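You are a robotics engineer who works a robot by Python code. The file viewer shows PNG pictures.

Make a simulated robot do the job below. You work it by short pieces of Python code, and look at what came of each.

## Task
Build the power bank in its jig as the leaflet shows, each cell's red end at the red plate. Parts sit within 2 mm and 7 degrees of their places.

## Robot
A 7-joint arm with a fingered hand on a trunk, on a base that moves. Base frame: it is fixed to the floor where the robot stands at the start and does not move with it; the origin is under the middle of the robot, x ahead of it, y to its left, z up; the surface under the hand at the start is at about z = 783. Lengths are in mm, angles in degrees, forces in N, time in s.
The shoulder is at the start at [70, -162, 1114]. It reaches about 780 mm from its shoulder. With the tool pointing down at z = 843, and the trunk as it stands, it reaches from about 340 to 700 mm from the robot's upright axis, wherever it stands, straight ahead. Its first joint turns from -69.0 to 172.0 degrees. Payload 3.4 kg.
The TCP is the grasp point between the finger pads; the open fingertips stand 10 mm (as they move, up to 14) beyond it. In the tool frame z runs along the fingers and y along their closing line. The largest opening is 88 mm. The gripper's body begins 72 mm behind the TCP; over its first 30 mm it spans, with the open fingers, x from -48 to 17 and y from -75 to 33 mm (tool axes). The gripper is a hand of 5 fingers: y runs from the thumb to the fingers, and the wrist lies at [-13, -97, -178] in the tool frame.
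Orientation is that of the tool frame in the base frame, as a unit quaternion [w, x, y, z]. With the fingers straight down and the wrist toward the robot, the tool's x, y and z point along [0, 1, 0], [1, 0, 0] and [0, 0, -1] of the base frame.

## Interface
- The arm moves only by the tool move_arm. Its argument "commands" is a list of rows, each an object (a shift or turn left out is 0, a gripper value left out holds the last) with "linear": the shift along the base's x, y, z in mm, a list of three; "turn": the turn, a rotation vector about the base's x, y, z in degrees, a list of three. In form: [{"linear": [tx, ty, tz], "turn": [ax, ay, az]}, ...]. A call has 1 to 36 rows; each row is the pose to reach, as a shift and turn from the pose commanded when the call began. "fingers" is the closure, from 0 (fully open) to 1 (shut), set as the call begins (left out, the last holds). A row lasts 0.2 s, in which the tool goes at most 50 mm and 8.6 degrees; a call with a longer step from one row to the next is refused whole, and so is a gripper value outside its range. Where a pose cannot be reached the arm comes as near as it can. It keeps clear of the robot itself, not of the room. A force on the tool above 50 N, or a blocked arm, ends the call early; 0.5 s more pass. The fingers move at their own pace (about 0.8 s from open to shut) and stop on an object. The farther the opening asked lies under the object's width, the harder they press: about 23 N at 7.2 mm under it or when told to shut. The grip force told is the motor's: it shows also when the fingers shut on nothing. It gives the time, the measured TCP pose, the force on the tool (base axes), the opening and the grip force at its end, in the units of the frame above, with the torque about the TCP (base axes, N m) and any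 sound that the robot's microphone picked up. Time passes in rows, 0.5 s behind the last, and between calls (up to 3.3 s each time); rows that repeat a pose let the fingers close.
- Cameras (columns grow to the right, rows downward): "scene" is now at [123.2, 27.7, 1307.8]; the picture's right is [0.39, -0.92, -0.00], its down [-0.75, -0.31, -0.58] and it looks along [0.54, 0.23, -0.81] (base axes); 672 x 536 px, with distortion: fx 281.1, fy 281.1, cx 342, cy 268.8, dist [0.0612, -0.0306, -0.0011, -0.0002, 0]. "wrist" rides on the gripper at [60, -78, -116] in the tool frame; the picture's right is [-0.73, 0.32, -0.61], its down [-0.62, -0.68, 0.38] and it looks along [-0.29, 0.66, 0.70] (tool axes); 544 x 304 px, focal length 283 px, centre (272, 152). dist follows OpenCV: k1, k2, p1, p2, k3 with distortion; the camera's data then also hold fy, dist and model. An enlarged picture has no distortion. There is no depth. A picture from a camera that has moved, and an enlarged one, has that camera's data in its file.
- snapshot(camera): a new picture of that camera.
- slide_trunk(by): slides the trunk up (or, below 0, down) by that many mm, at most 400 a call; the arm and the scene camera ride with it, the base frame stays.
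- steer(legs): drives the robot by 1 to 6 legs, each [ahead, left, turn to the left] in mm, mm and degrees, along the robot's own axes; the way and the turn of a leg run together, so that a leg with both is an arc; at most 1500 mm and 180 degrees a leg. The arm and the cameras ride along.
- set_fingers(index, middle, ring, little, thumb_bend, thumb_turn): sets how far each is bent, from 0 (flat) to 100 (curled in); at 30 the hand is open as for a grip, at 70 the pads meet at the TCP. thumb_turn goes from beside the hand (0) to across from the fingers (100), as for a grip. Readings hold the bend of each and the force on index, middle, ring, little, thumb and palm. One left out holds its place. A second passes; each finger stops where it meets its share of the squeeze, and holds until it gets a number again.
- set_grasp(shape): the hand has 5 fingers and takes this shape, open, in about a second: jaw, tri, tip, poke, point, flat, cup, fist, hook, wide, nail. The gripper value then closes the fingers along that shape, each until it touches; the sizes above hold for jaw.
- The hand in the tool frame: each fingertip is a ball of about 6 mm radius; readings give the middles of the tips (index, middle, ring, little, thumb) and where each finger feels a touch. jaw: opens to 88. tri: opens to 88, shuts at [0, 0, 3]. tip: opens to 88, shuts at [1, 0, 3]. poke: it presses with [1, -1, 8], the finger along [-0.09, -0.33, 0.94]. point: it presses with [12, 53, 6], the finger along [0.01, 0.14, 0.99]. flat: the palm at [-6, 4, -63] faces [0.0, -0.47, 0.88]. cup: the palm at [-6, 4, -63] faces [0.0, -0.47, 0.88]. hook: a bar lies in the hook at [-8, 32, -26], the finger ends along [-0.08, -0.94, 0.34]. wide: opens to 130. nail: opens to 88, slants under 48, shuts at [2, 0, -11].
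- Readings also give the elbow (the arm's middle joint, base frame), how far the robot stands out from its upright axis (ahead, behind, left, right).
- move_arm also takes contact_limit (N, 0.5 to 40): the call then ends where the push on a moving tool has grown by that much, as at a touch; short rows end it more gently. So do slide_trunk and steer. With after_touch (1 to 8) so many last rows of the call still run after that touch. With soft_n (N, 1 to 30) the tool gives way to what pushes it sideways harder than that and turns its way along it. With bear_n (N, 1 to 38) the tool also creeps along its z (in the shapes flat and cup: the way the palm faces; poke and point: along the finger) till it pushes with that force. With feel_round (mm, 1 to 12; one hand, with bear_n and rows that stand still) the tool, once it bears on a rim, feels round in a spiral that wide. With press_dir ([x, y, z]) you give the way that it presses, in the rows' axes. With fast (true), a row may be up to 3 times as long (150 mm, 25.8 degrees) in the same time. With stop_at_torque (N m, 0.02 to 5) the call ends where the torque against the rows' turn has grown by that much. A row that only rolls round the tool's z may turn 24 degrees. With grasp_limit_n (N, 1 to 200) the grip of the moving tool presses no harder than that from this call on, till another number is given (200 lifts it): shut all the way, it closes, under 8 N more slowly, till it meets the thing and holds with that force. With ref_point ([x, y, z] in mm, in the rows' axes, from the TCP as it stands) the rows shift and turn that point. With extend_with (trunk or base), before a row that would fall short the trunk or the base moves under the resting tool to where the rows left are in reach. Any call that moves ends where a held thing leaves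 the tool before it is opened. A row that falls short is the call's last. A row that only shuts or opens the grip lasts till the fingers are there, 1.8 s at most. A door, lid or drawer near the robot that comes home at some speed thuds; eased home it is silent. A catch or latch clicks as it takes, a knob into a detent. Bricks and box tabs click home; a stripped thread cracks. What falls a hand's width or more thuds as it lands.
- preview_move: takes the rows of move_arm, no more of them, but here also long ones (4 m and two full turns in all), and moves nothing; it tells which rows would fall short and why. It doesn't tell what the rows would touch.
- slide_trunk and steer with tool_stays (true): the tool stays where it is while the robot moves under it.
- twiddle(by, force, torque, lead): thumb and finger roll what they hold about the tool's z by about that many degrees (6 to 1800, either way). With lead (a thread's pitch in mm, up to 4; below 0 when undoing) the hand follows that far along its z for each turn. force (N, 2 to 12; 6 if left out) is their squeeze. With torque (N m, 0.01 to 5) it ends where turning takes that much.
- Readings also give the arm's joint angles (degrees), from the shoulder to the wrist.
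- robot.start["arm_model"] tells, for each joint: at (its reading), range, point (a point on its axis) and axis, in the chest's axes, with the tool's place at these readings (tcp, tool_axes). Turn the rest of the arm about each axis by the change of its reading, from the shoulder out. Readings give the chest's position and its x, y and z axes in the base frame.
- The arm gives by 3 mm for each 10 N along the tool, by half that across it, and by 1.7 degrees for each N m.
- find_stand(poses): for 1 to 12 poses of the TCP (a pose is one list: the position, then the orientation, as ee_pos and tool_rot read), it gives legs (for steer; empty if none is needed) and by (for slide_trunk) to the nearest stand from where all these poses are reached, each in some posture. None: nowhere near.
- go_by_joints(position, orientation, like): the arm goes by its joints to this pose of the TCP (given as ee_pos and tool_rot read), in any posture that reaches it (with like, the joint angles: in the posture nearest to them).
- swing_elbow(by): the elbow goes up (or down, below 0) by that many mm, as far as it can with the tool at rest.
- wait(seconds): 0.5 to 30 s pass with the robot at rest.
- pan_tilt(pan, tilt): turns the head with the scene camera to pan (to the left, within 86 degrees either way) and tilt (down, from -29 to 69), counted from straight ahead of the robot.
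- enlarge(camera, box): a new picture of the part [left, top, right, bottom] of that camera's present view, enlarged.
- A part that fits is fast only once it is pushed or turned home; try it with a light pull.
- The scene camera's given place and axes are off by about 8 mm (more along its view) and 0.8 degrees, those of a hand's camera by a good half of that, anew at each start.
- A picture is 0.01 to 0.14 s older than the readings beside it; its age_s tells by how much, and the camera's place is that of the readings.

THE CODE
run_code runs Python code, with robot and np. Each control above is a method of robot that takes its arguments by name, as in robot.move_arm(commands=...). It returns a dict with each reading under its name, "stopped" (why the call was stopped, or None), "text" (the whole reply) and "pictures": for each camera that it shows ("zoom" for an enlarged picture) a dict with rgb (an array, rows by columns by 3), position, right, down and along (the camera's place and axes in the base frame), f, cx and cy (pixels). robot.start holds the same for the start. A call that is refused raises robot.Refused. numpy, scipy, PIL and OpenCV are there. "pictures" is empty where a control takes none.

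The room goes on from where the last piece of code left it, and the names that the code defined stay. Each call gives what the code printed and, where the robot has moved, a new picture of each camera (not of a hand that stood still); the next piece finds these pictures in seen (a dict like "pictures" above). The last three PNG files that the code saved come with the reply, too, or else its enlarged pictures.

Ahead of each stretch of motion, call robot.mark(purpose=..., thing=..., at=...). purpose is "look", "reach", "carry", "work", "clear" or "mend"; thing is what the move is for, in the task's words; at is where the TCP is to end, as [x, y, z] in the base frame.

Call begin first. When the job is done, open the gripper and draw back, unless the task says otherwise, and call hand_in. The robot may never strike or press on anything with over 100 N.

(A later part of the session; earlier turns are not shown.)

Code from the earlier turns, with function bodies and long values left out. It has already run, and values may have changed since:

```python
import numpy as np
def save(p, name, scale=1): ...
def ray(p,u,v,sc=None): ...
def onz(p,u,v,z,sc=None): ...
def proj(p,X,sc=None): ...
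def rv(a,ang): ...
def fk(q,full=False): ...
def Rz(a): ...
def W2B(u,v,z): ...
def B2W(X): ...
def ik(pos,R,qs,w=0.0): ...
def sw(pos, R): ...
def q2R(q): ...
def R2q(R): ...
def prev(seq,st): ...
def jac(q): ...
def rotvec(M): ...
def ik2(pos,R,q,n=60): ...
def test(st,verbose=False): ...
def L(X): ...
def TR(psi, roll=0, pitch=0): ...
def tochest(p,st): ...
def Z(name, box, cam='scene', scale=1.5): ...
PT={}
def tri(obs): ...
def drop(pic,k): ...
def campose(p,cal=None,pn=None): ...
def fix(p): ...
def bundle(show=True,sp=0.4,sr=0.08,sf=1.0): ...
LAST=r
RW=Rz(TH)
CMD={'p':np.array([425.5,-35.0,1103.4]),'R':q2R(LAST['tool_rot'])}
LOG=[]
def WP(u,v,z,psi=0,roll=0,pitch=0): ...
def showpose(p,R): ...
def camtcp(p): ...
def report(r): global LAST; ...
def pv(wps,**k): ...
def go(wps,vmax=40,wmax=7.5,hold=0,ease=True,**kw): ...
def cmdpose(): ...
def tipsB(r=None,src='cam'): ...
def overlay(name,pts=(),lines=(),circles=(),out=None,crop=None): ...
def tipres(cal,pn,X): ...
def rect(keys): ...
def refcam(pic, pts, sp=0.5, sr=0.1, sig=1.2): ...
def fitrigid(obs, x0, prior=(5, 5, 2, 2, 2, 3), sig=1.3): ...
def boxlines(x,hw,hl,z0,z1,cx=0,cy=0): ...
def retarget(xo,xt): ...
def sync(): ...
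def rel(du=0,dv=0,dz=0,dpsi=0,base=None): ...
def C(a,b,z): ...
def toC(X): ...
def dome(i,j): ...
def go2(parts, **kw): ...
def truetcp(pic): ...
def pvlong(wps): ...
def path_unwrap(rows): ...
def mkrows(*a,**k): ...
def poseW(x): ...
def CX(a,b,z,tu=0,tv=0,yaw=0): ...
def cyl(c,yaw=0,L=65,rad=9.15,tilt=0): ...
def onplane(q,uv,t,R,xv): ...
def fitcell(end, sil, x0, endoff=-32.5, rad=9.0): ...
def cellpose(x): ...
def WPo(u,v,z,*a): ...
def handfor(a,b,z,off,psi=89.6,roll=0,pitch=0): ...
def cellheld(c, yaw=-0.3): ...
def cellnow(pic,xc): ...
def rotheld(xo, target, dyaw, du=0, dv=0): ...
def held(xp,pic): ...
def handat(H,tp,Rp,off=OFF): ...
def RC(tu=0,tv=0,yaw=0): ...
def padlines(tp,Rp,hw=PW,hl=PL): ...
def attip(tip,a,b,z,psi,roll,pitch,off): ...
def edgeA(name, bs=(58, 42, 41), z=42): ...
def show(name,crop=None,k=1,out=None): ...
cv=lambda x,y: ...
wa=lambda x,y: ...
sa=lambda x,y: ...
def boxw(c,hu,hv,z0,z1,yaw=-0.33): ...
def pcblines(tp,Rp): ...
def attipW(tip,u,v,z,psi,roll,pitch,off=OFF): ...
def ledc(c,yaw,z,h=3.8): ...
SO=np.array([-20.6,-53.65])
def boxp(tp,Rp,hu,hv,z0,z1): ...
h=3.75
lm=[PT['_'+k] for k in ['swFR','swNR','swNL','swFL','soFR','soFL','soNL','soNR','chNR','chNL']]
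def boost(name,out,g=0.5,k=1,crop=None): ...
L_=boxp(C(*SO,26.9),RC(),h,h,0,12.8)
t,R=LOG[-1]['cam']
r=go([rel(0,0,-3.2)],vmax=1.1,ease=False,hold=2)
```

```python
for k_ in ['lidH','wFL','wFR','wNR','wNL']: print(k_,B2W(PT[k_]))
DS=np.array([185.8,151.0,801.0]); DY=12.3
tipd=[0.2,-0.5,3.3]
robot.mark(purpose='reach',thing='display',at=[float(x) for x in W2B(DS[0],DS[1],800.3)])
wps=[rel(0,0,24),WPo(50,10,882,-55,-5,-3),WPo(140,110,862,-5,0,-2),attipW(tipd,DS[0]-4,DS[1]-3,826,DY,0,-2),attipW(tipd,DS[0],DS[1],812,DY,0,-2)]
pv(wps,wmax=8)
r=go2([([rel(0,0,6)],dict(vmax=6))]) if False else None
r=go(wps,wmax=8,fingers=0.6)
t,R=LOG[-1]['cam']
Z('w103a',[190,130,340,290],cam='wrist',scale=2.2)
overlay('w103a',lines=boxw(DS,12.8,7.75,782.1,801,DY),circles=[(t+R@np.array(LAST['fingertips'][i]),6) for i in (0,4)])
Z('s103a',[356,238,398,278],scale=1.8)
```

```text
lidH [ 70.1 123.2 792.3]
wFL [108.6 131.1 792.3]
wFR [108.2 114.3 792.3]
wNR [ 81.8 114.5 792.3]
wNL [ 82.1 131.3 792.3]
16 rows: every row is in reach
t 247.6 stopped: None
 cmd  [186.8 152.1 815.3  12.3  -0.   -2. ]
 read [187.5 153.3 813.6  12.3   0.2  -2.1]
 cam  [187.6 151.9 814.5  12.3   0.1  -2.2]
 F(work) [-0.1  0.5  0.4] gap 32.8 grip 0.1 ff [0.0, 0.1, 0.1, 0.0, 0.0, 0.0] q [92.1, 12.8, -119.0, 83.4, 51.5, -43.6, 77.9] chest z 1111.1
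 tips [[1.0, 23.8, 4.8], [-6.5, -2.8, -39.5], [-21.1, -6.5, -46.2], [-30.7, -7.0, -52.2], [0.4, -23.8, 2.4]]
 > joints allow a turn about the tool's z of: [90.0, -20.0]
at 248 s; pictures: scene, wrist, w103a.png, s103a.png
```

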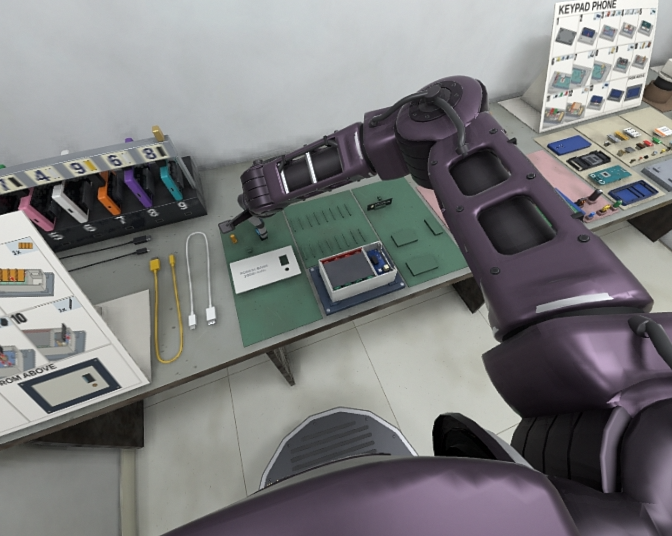

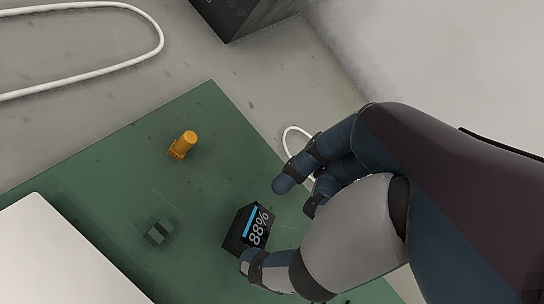

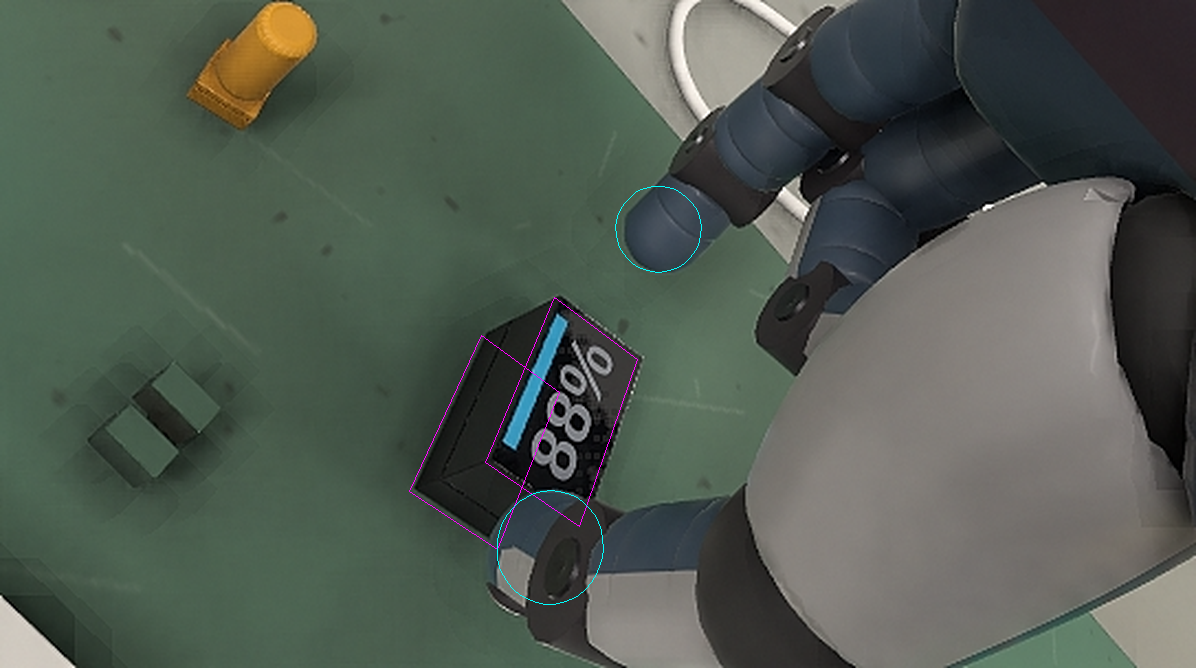

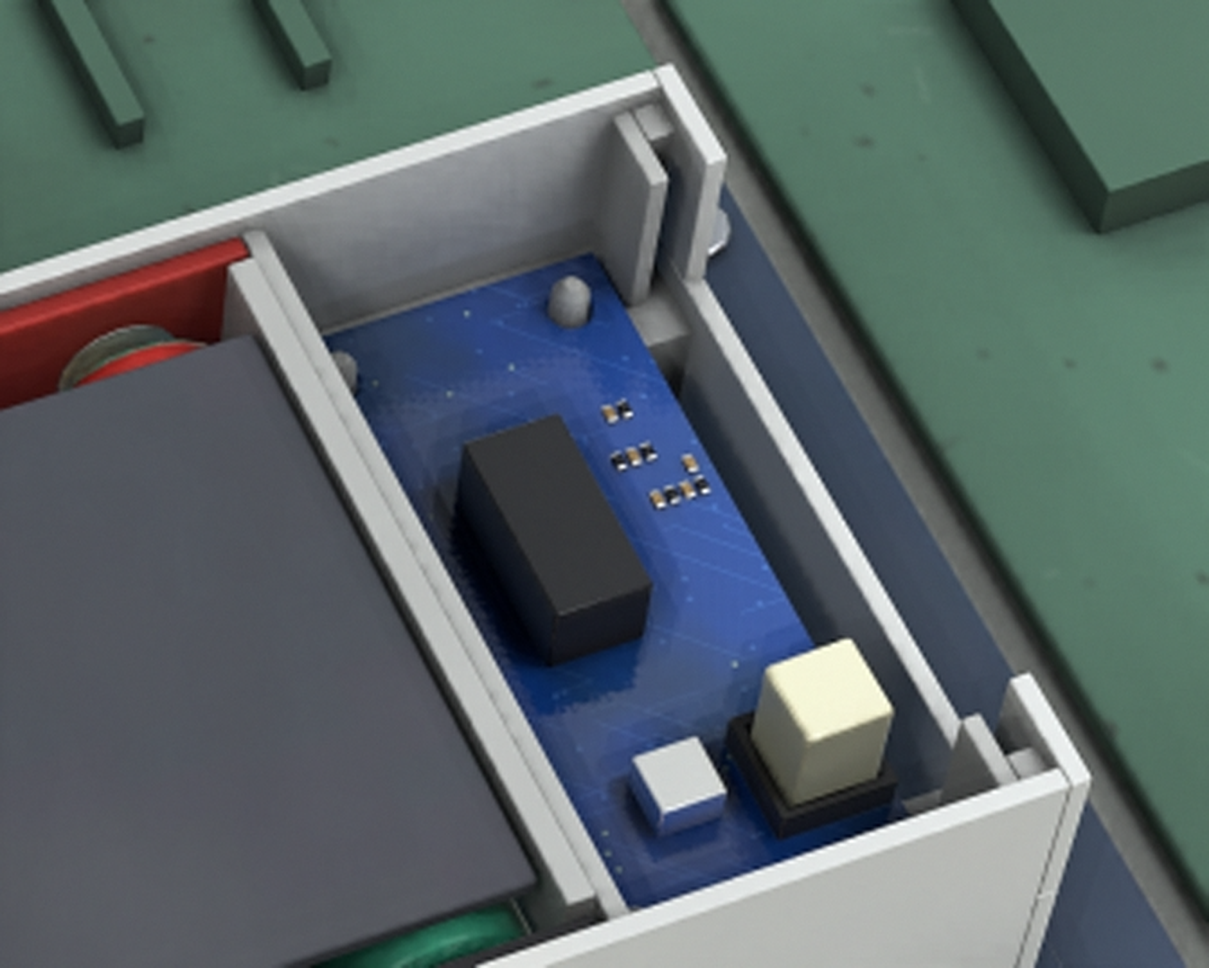

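```python
tipd=[0.6,-0.4,3.3]
d=np.array([DS[0],DS[1]-0.2,796.8])-B2W(t+R@np.array(tipd)); print(d)
r=go([rel(d[0],d[1],-5),rel(*d)],contact_limit=2.5)
t,R=LOG[-1]['cam']; e=B2W(t+R@np.array(tipd))-np.array([DS[0],DS[1],796.8]); print(e)
if r['stopped'] is None and max(r['finger forces'])<0.6 and np.abs(e).max()<2.2:
    r=go([rel(*(-0.6*e))],hold=4,fingers=0.82,grasp_limit_n=7)
    t,R=LOG[-1]['cam']
Z('w104a',[190,150,340,290],cam='wrist',scale=2.2)
overlay('w104a',lines=boxw(DS,12.8,7.75,782.1,801,DY))
```

```text
[ -1.4  -1.6 -14.4]
t 248.6 stopped: None
 cmd  [185.5 150.5 800.9  12.3  -0.   -2. ]
 read [185.9 150.7 802.2  12.3   0.1  -2.2]
 cam  [187.5 150.  799.9  12.5   0.2  -2.3]
 F(work) [ 0.5  0.1 -0.1] gap 32.8 grip 0.1 ff [0.0, 0.0, 0.1, 0.0, 0.0, 0.0] q [90.3, 13.0, -119.1, 82.8, 49.4, -43.1, 78.7] chest z 1111.2
 tips [[1.0, 23.8, 4.8], [-6.5, -2.8, -39.5], [-21.1, -6.5, -46.2], [-30.7, -7.0, -52.2], [0.4, -23.8, 2.4]]
 > joints allow a turn about the tool's z of: [90.0, -20.0]
[ 1.3 -0.5 -0.2]
t 250.3 stopped: None
 cmd  [184.7 150.8 801.1  12.3  -0.   -2. ]
 read [185.3 151.8 799.7  12.3   0.1  -2.2]
 cam  [185.3 149.9 799.4  12.5   0.1  -2.3]
 F(work) [ 0.   0.  -0.3] gap 18.4 grip 6.3 ff [7.3, 0.0, 0.0, 0.0, 7.3, 0.0] q [90.2, 12.9, -119.0, 82.8, 49.2, -43.2, 78.9] chest z 1111.2
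 tips [[0.3, 15.9, 3.8], [-6.9, -3.1, -48.3], [-20.5, -7.1, -53.3], [-29.5, -5.8, -58.6], [-0.7, -17.9, 2.8]]
 > mean force: [-0.13, 0.06, -0.03]
 > touch: [[0.1, 12.3, 4.0], -, -, -, [-0.2, -14.2, 2.8]]
 > joints allow a turn about the tool's z of: [90.0, -20.0]
at 250 s; pictures: scene, wrist, w104a.png
```

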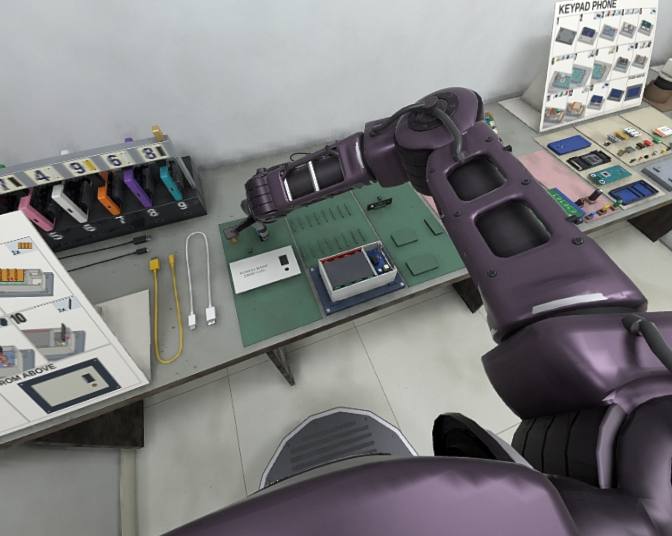

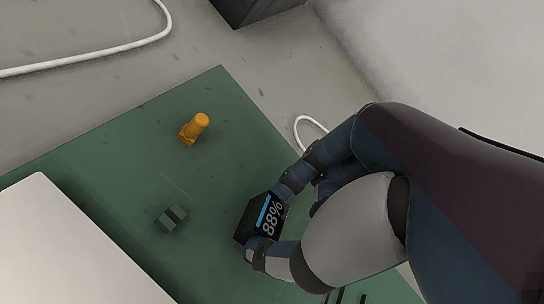

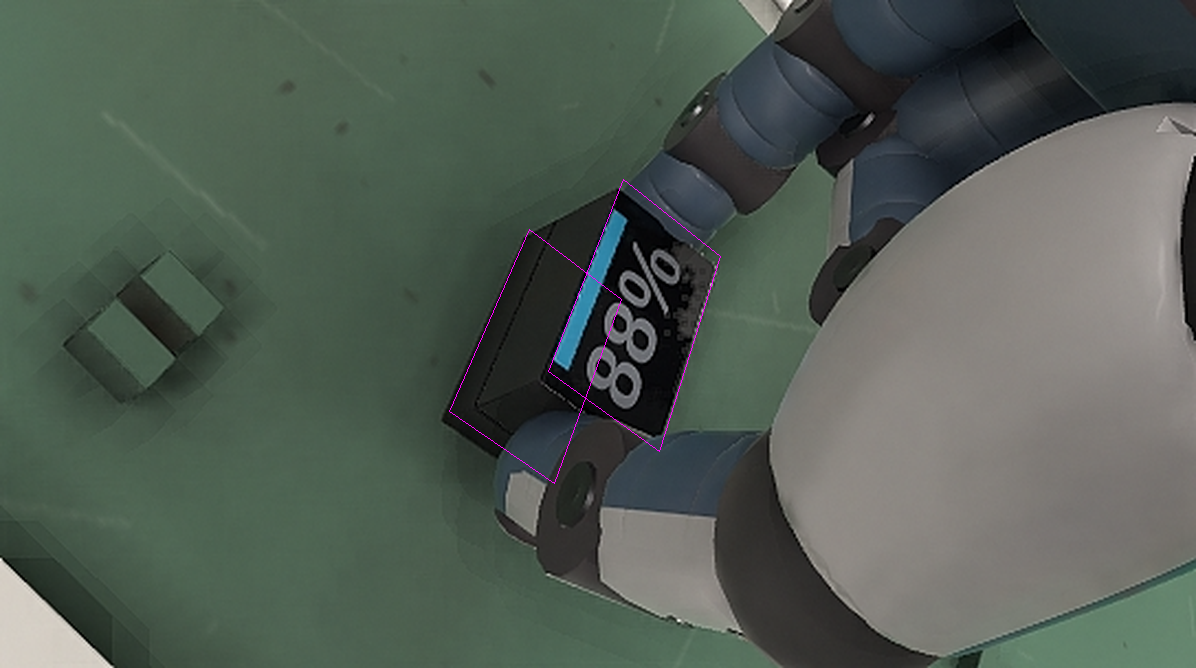

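```python
dl,dw,dh=12.8,7.75,18.9
xd=fitrigid([('w104a',(dl,dw,dh),(620,188)),('w104a',(dl,-dw,dh),(717,262)),('w104a',(-dl,dw,dh),(543,377)),('w104a',(-dl,dw,0),(442,420)),('w104a',(dl,dw,0),(526,232))],[DS[0],DS[1],782.1,0,0,DY],prior=(1.5,1.5,0.5,0.7,0.7,2))
H=held(xd,'w104a'); print(H)
CH=np.array([6.0,-42.15])
hv=handat(H,C(*CH,39.5),RC(),[-0.3,1.6,-0.3]); print(showpose(*hv))
robot.mark(purpose='carry',thing='display',at=[float(x) for x in hv[0]-np.array([0,0,11.5])])
wps=[rel(0,0,25),WPo(130,85,868,7,0,-2),(hv[0]+RW@np.array([14,16,26]),hv[1]),hv]
pv(wps,vmax=38)
r=go(wps,vmax=38)
t,R=LOG[-1]['cam']
L_=boxp(t+R@H[0],R@H[1],dl,dw,0,dh)
Z('w105a',[200,160,320,304],cam='wrist',scale=2.4)
overlay('w105a',pts=[PT[k] for k in ['iwRf','iwRn','CFRo','wFRn']]+lm,lines=L_)
Z('s105a',[356,238,398,278],scale=1.8)
overlay('s105a',pts=[PT[k] for k in ['iwRf','iwRn','CNRo','wNRf']]+lm,lines=L_)
```

```text
fit [184.74 151.1  782.1    0.33  -0.15  12.11] +- [0.31 0.16 0.37 0.36 0.34 0.29] res [-0.  -2.9  0.1  0.8 -0.4  1.8  1.2 -2.3 -0.8  2.7]
(array([ 1.3, -0.9, 17.3]), array([[-0.,  1., -0.],
       [ 1.,  0.,  0.],
       [ 0., -0., -1.]]))
[  4.9 -47.4 847.4  -0.1  -0.2  -2.1]
10 rows: every row is in reach
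t 252.9 stopped: None
 cmd  [  4.9 -47.4 847.4  -0.1  -0.2  -2.1]
 read [  5.1 -47.  847.5   0.1  -0.3  -2.2]
 cam  [  4.9 -48.2 848.   -0.   -0.2  -2.4]
 F(work) [-0.8 -0.   0. ] gap 18.3 grip 6.4 ff [7.3, 0.0, 0.1, 0.1, 7.4, 0.0] q [100.5, 62.0, -125.0, 136.1, 31.6, -60.9, 88.0] chest z 1109.9
 tips [[0.3, 15.9, 3.8], [-7.2, -2.5, -49.0], [-21.3, -3.8, -54.6], [-30.7, -5.3, -59.4], [-1.2, -18.5, 2.8]]
 > touch: [[0.3, 11.9, 4.1], -, -, -, [-1.1, -14.8, 2.6]]
 > joints allow a turn about the tool's z of: [90.0, -40.0]
at 253 s; pictures: scene, wrist, w105a.png, s105a.png
```

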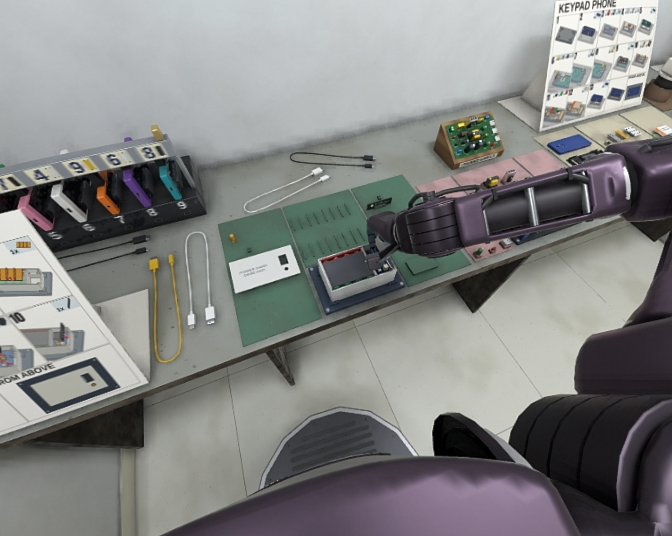

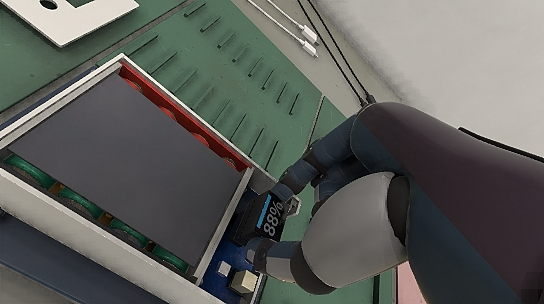

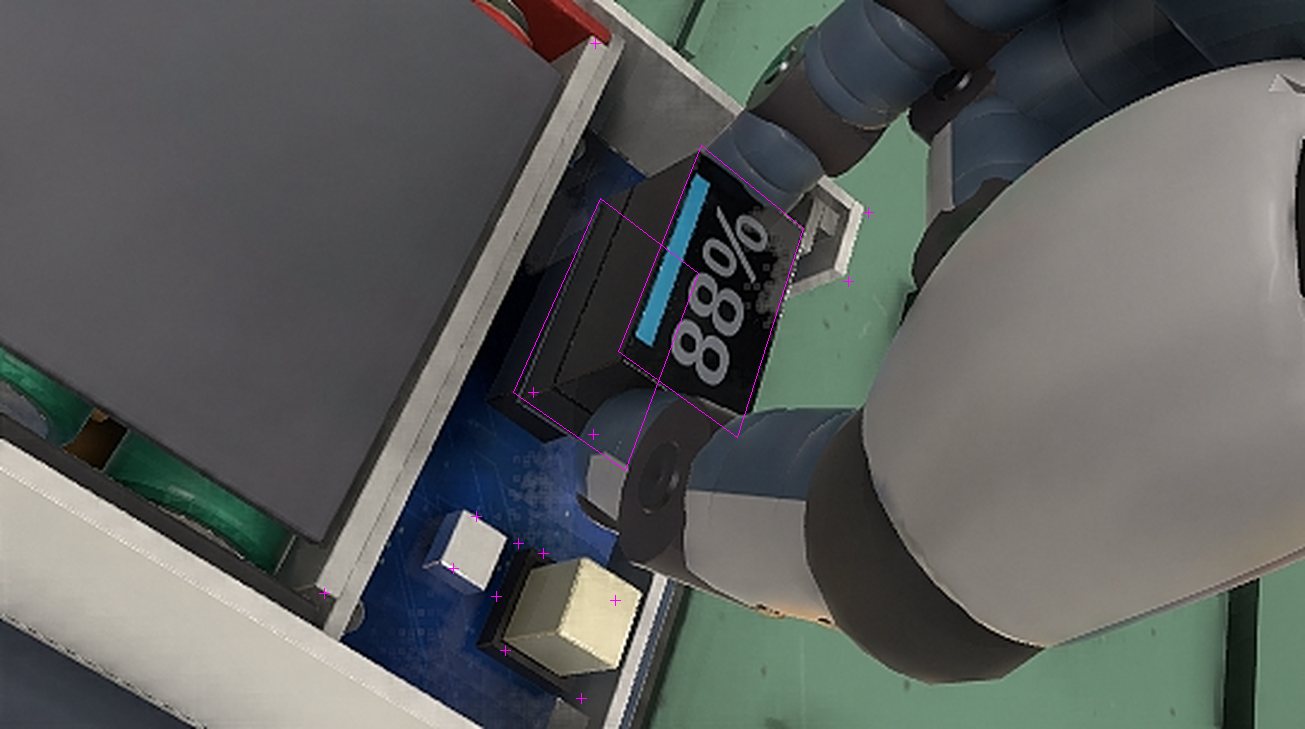

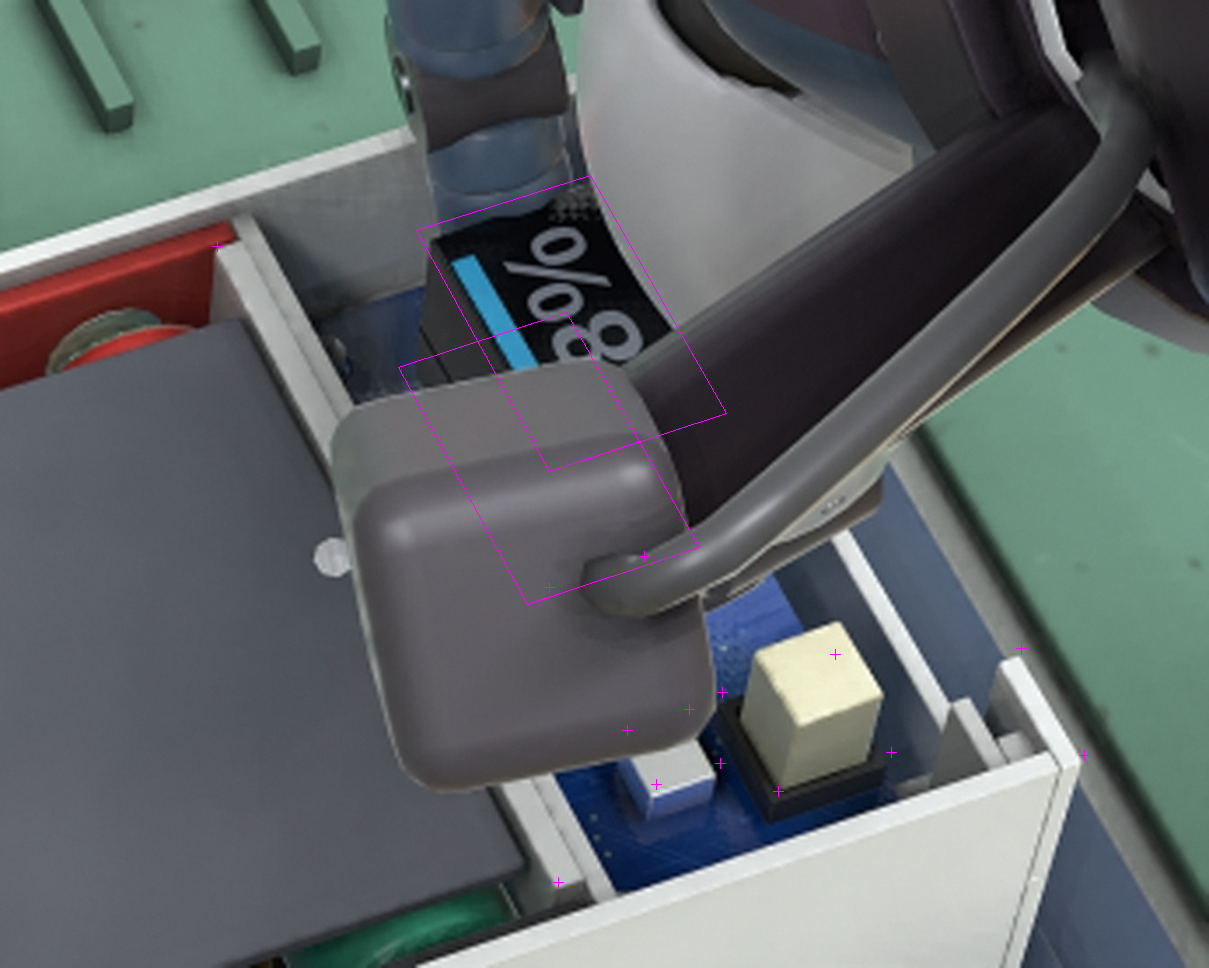

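```python
Z('w105b',[210,185,300,300],cam='wrist',scale=2.4)
boost('w105b','b1',0.6,1.6,[330,0,950,729])
for k_,v_ in {'chNLb':(-3.35,-37.8,26.9),'chNRb':(-3.35,-46.5,26.9),'swNLb':(-21.9,-39.3,26.9),'soNLb':(-25.8,-48.45,26.9)}.items(): PT['_'+k_]=C(*v_)
```

```text
at 253 s; pictures: w105b.png, b1.png
```

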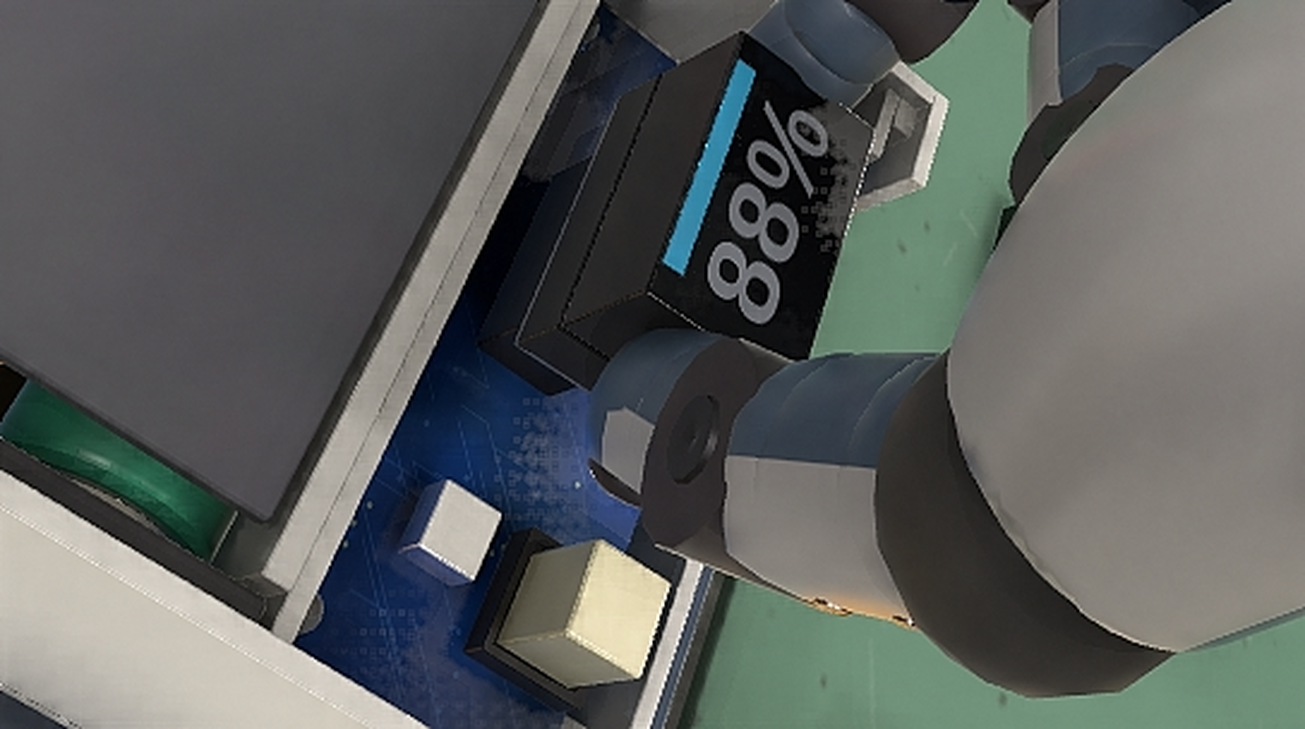

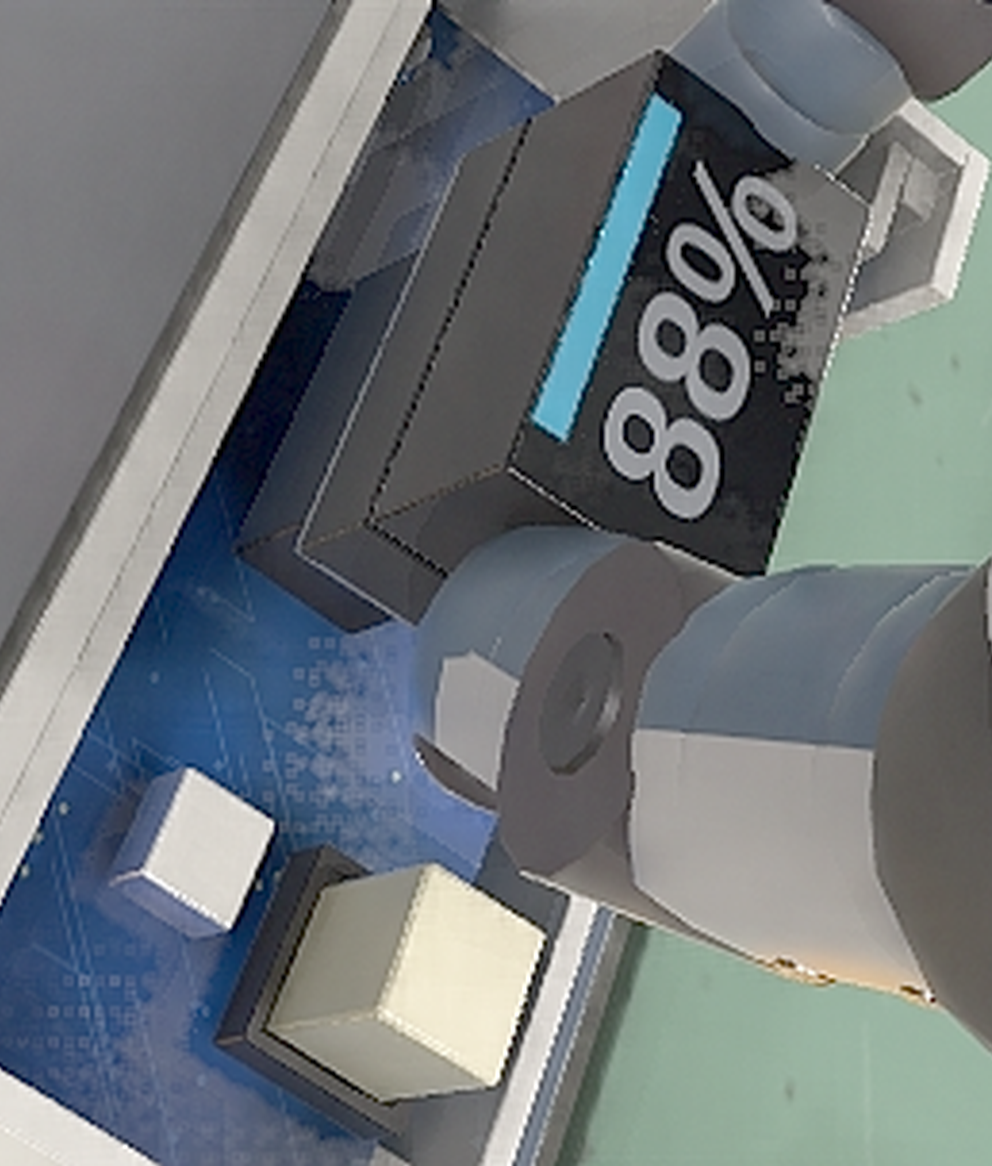

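```python
b=lambda x,y:(330+x/1.6,y/1.6)
refcam([('w105b',{'_swFL':b(190,768),'_swFR':b(277,822),'_swNR':b(230,932),'_swNL':b(143,873),'_soFL':b(326,845),'_soNL':b(251,1039),'_soNLb':b(218,1043),'_chNLb':b(234,550),'_chNRb':b(353,635),'CFRo':(949,99),'wFRn':(925,188),'iwRn':(262,572)}),('w105a',{'iwRf':(593,35)})],None,sp=0.8,sig=2)
t,R=truetcp('w105b'); print(showpose(t,R))
tp_,Rp=t+R@H[0],R@H[1]; print('by hand',toC(tp_))
x0=np.r_[B2W(tp_),0,0,-0.4]
ob=[('w105b',(dl,dw,dh),b(660,50)),('w105b',(dl,-dw,dh),b(873,208)),('w105b',(-dl,dw,dh),b(510,466)),('w105b',(-dl,dw,0),b(298,552)),('w105b',(dl,dw,0),b(467,156))]
for sz in (0.4,3):
    xd=fitrigid(ob,x0,prior=(2,2,sz,1.5,1.5,3),sig=1.5); print(toC(poseW(xd)[0]))
```

```text
refcam ('wrist', 148) [-0.26 -1.33 -0.48 -0.08  0.06  0.13] before [14.7  7.7 12.8  8.4 15.2  5.4 15.4  7.7 13.7  6.3 12.5  6.8 10.8  8.   9.9  8.   9.4  5.7  4.9  8.7  4.8  5.8 10.8 12.9  2.7  8.3] after [ 3.  -0.4  1.4  0.7  3.2 -2.1  3.1 -0.3  2.6 -1.1  0.3 -0.4 -1.3  0.9 -0.5 -0.2 -0.6 -1.9 -1.6  1.9 -2.3 -0.9 -4.4  3.3 -3.7  0.7]
[  5.1 -49.5 847.6   0.1  -0.3  -2.3]
by hand [  5.9 -42.7  39.4]
fit [  4.55 -49.2  830.17  -0.9    0.07   0.86] +- [0.24 0.19 0.31 0.36 0.32 0.26] res [ 1.9 -0.8  0.  -0.1 -1.1  0.4  0.9 -0.2 -1.7  0.6]
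[  5.6 -43.6  39.3]
fit [  4.66 -49.29 830.    -0.89   0.03   0.88] +- [0.35 0.26 0.49 0.36 0.33 0.27] res [ 1.8 -0.6 -0.2 -0.  -1.1  0.4  1.1 -0.4 -1.6  0.6]
[  5.7 -43.6  39.1]
at 253 s; pictures: none, as the robot has not moved
```

```python
w=retarget(xd,CX(*CH,35.8))
r=go([(w[0]+np.array([0,0,1.7]),w[1]),w],vmax=2,ease=False,hold=1,contact_limit=2.5)
if r['stopped']: sync()
Z('w106b',[210,185,300,300],cam='wrist',scale=2.4)
boost('w106b','b1',0.6,1.6,[330,0,1000,729])
```

```text
t 253.7 stopped: None
 cmd  [  5.2 -46.2 844.1  -1.4   0.7  -2.2]
 read [  5.4 -45.6 843.8  -1.3   0.7  -2.5]
 cam  [  5.7 -46.8 844.   -1.4   0.7  -2.6]
 F(work) [-0.5  0.1  0.4] gap 18.3 grip 7.0 ff [7.3, 0.0, 0.0, 0.0, 7.3, 0.1] q [99.1, 61.7, -124.5, 136.1, 30.3, -61.5, 90.3] chest z 1109.9
 tips [[0.3, 15.9, 3.8], [-7.2, -2.5, -49.0], [-21.3, -3.8, -54.6], [-30.7, -5.3, -59.4], [-1.2, -18.5, 2.8]]
 > touch: [[0.4, 11.1, 3.9], -, -, -, [-1.3, -14.2, 2.4]]
 > joints allow a turn about the tool's z of: [80.0, -40.0]
at 254 s; pictures: scene, wrist, w106b.png, b1.png
```

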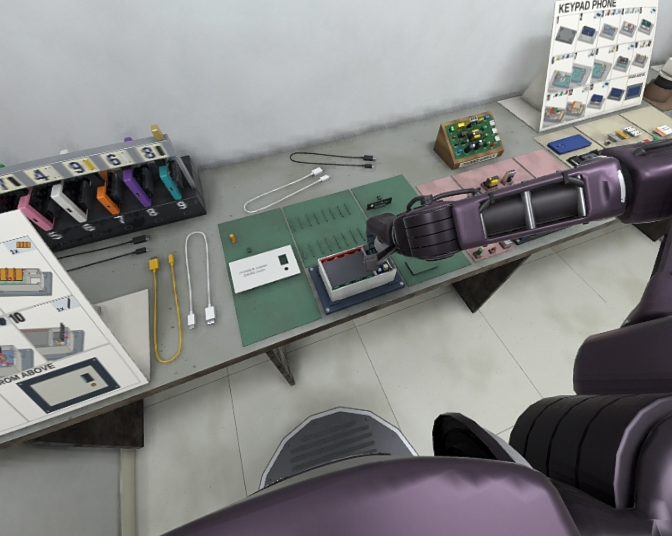

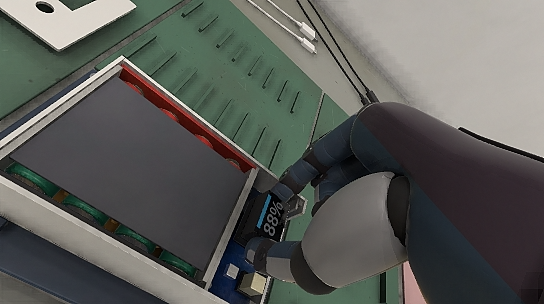

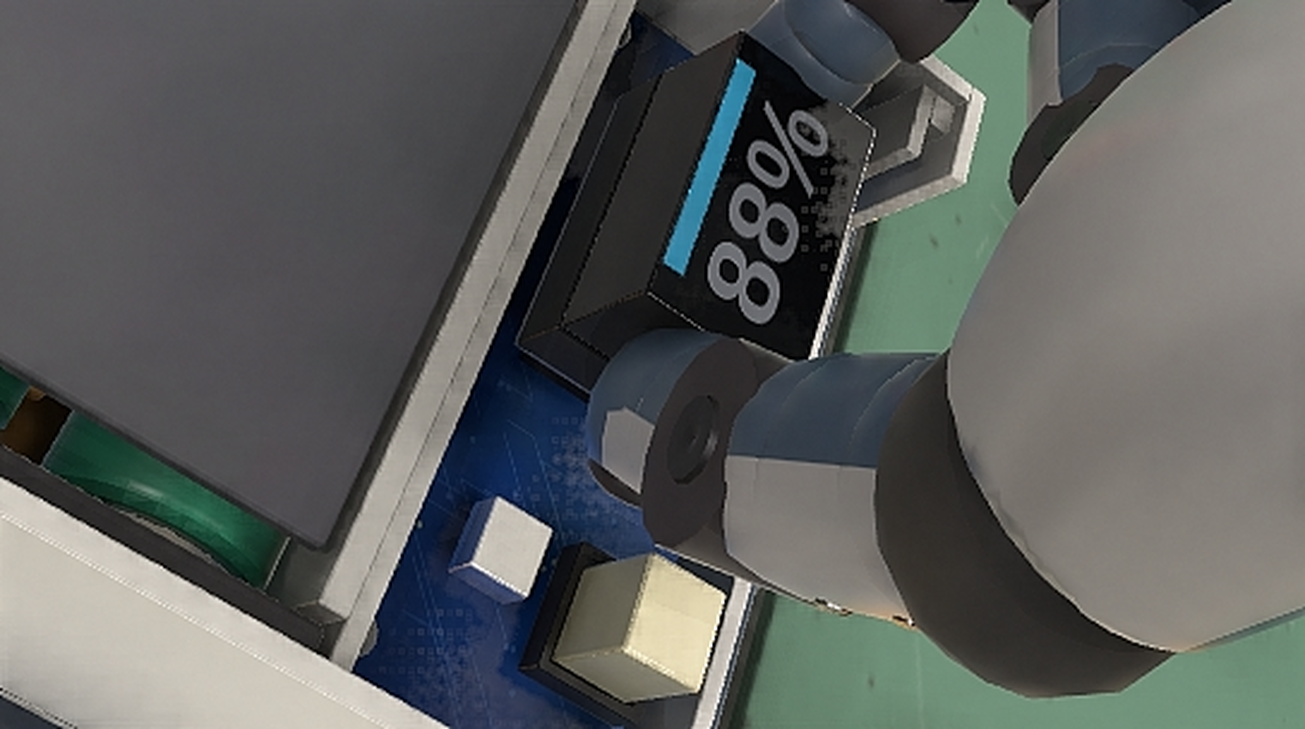

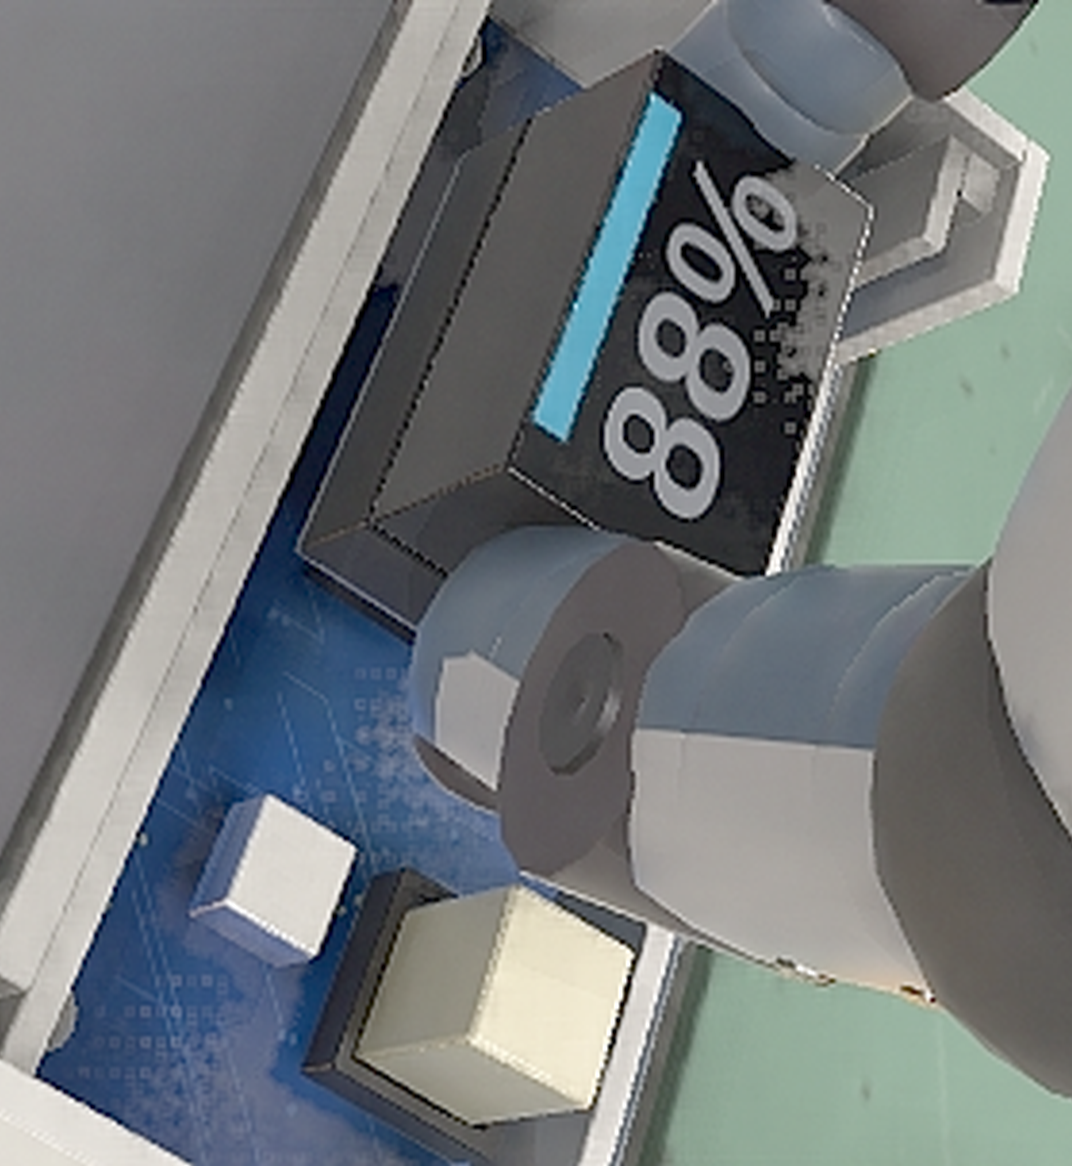

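```python
refcam('w106b',{'_swFL':b(269,795),'_swFR':b(358,849),'_swNR':b(316,959),'_swNL':b(226,901),'_soFL':b(409,868),'_soNL':b(338,1066),'_soNLb':b(304,1070),'_chNLb':b(303,571),'CFRo':(986,97),'wFRn':(965,181),'iwRn':(316,601)},sp=0.8,sig=2)
ob=[('w106b',m,uv) for _,m,uv in ob]
t,R=truetcp('w106b'); print(showpose(t,R))
xd2=fitrigid(ob,CX(*CH,35.6),prior=(2,2,3,1.5,1.5,3),sig=1.5); print(toC(poseW(xd2)[0]))
H2=held(xd,'w105b'); print(toC(t+R@H2[0]))
```

```text
refcam ('wrist', 149) [-0.51 -0.56 -0.07 -0.04  0.04  0.07] before [ 7.5  7.2  6.   6.6  7.4  6.1  7.7  9.1  6.3  6.   6.4  8.3  4.7  9.8  3.8  7.1  1.7  3.9  1.7  8.5  2.5 12.4] after [ 2.3 -0.8  0.9 -1.2  2.  -2.   2.3  0.8  1.2 -1.7  0.9  0.2 -0.8  1.8 -0.8 -0.4 -1.9 -1.8 -2.2  2.5 -3.8  2.4]
[  5.4 -47.5 843.9  -1.3   0.6  -2.5]
fit [  5.08 -46.99 826.33   0.02  -0.17  -0.5 ] +- [0.35 0.26 0.49 0.36 0.33 0.27] res [ 1.7 -0.5 -0.3 -0.1 -1.2  0.3  1.3 -0.3 -1.5  0.7]
[  6.1 -41.3  35.4]
[  6.1 -41.3  35.5]
at 254 s; pictures: none, as the robot has not moved
```

```python
r=go2([([rel(-0.1,-0.85,0.2)],dict(vmax=1,ease=False,hold=1)),([rel(-0.1,-0.85,-8)],dict(vmax=1.4,ease=False))],contact_limit=3)
Z('w107b',[210,185,300,300],cam='wrist',scale=2.4)
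boost('w107b','b1',0.6,1.6,[330,0,1000,729])
```

```text
t 256.2 stopped: None
 cmd  [  5.1 -47.1 836.1  -1.4   0.7  -2.2]
 read [  5.6 -46.4 837.2  -1.3   0.7  -2.5]
 cam  [  4.6 -47.5 835.8  -1.3   0.7  -2.7]
 F(work) [2.7 0.1 2.8] gap 18.0 grip 6.4 ff [8.4, 0.0, 0.0, 0.1, 6.8, 0.0] q [97.5, 61.7, -124.6, 135.6, 28.4, -61.1, 90.8] chest z 1109.9
 tips [[0.3, 15.9, 3.8], [-7.2, -2.5, -49.0], [-21.3, -3.8, -54.6], [-30.7, -5.3, -59.4], [-0.9, -18.1, 1.9]]
 > touch: [[-0.4, 12.7, 3.9], -, -, -, [-1.6, -13.1, 3.0]]
 > joints allow a turn about the tool's z of: [80.0, -40.0]
at 256 s; pictures: scene, wrist, w107b.png, b1.png
```

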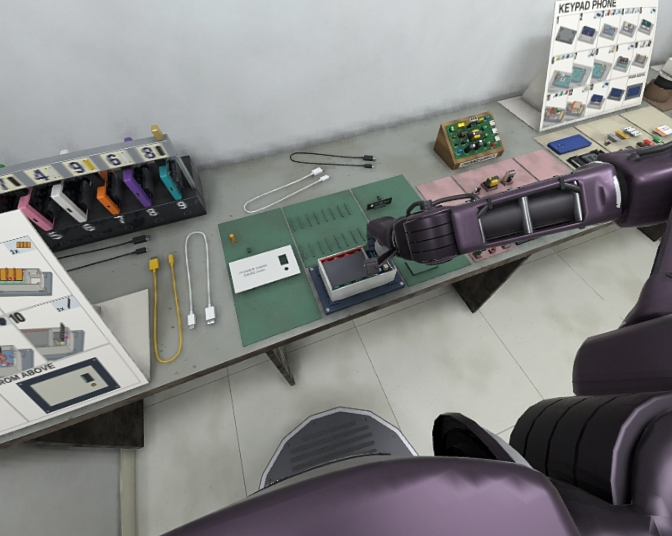

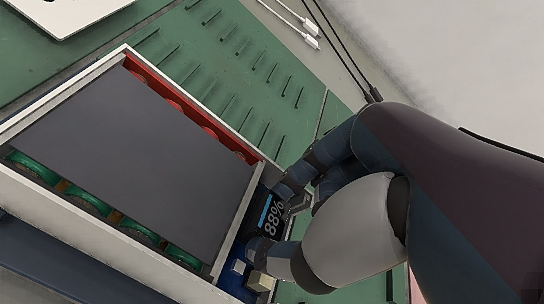

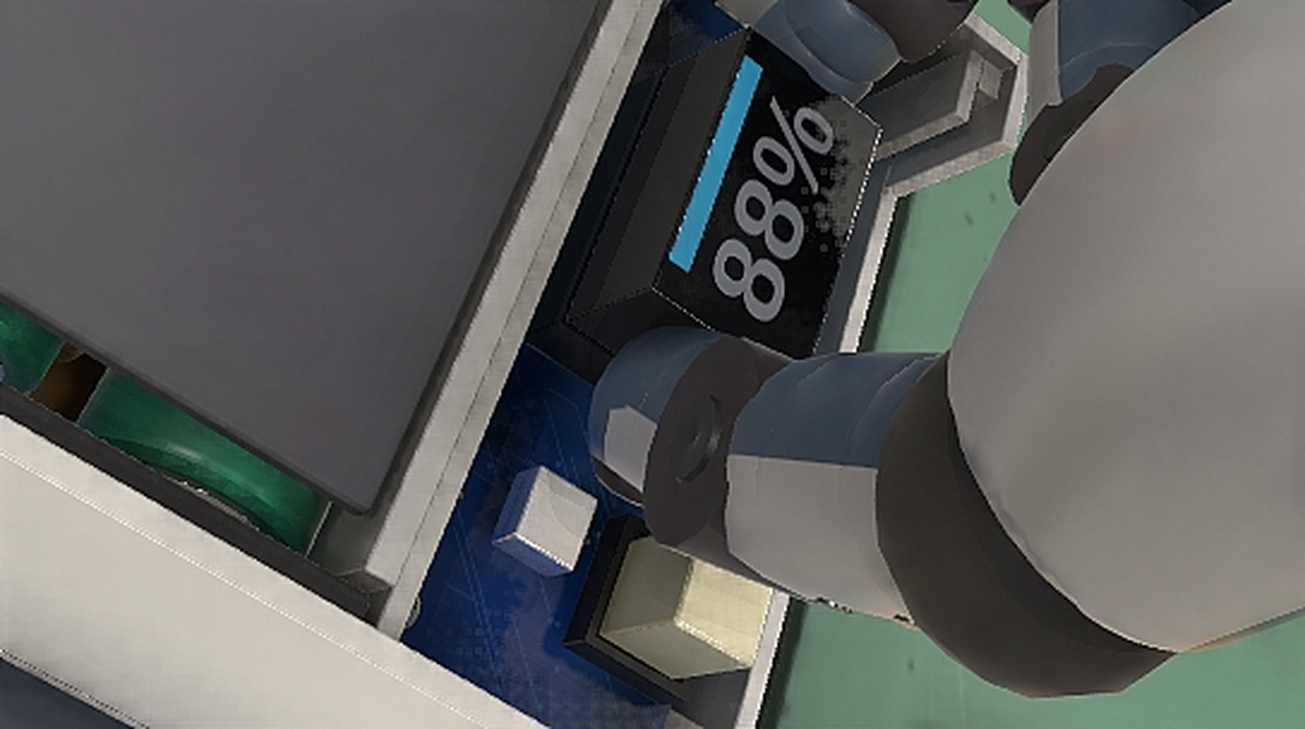

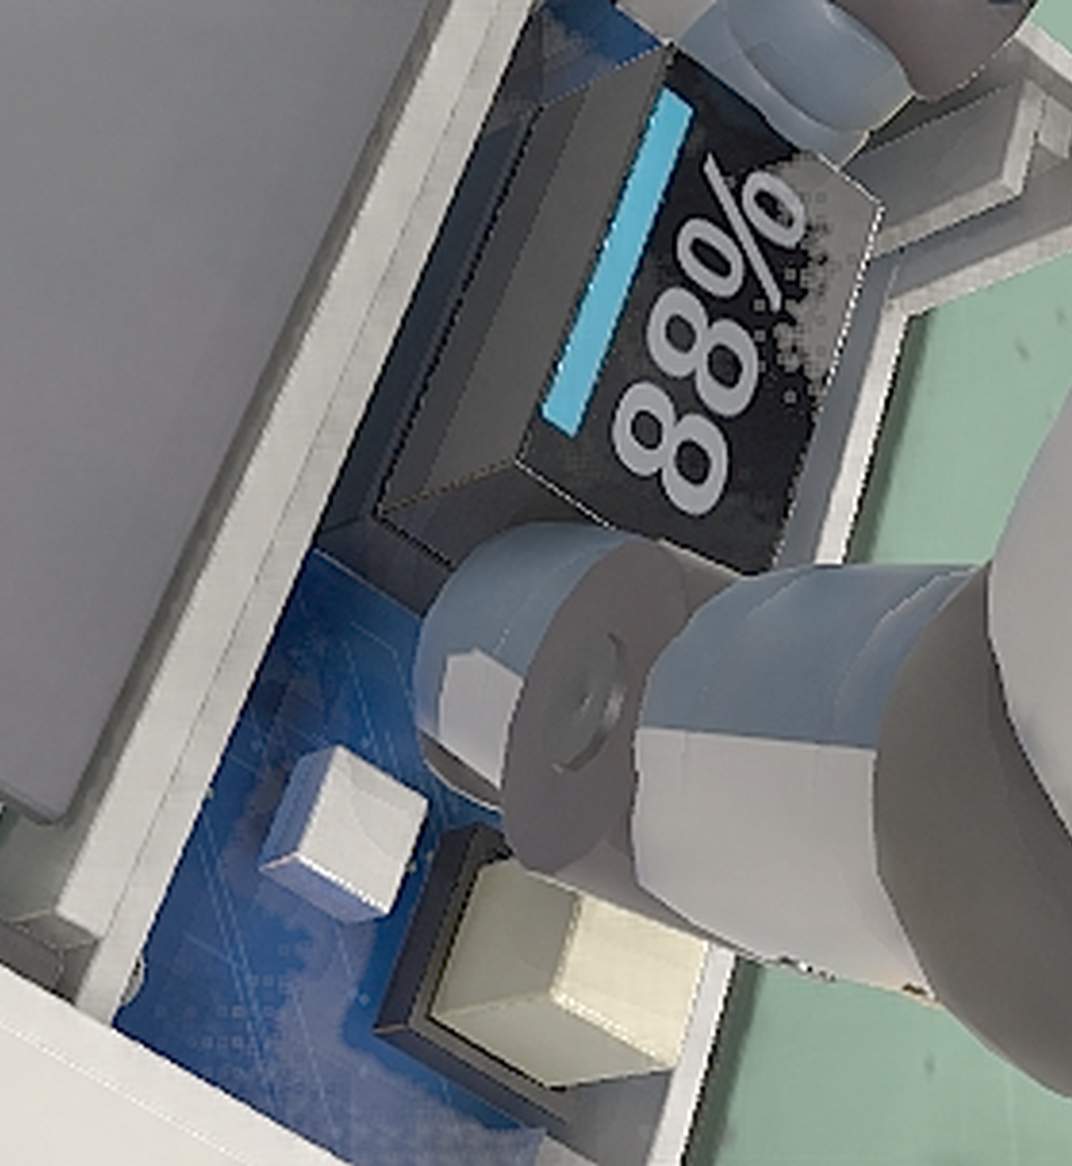

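```python
robot.mark(purpose='work',thing='display',at=[float(x) for x in CMD['p']-np.array([0,0,1])])
r=go([rel(0.6,0,-2.6)],vmax=0.9,ease=False,hold=2)
Z('w108b',[210,185,300,300],cam='wrist',scale=2.4)
boost('w108b','b1',0.6,1.6,[330,0,1000,729])
```

```text
t 257.3 stopped: None
 cmd  [  5.7 -47.1 833.5  -1.4   0.7  -2.2]
 read [  5.1 -46.5 835.6  -1.3   0.7  -2.7]
 cam  [  4.9 -47.5 835.2  -1.3   0.7  -2.6]
 F(work) [ 1.8 -0.7  4.6] gap 18.6 grip 6.9 ff [8.5, 0.0, 0.0, 0.0, 7.5, 0.0] q [97.1, 61.6, -124.5, 135.3, 28.1, -61.0, 91.0] chest z 1109.9
 tips [[0.3, 15.9, 3.8], [-7.2, -2.5, -49.0], [-21.3, -3.8, -54.6], [-30.7, -5.3, -59.4], [-1.3, -17.7, 2.1]]
 > mean force: [0.77, -1.48, 5.14]
 > touch: [[0.4, 12.7, 4.0], -, -, -, [-0.8, -13.2, 1.5]]
 > joints allow a turn about the tool's z of: [80.0, -40.0]
 > heard: snap
at 257 s; pictures: scene, wrist, w108b.png, b1.png
```

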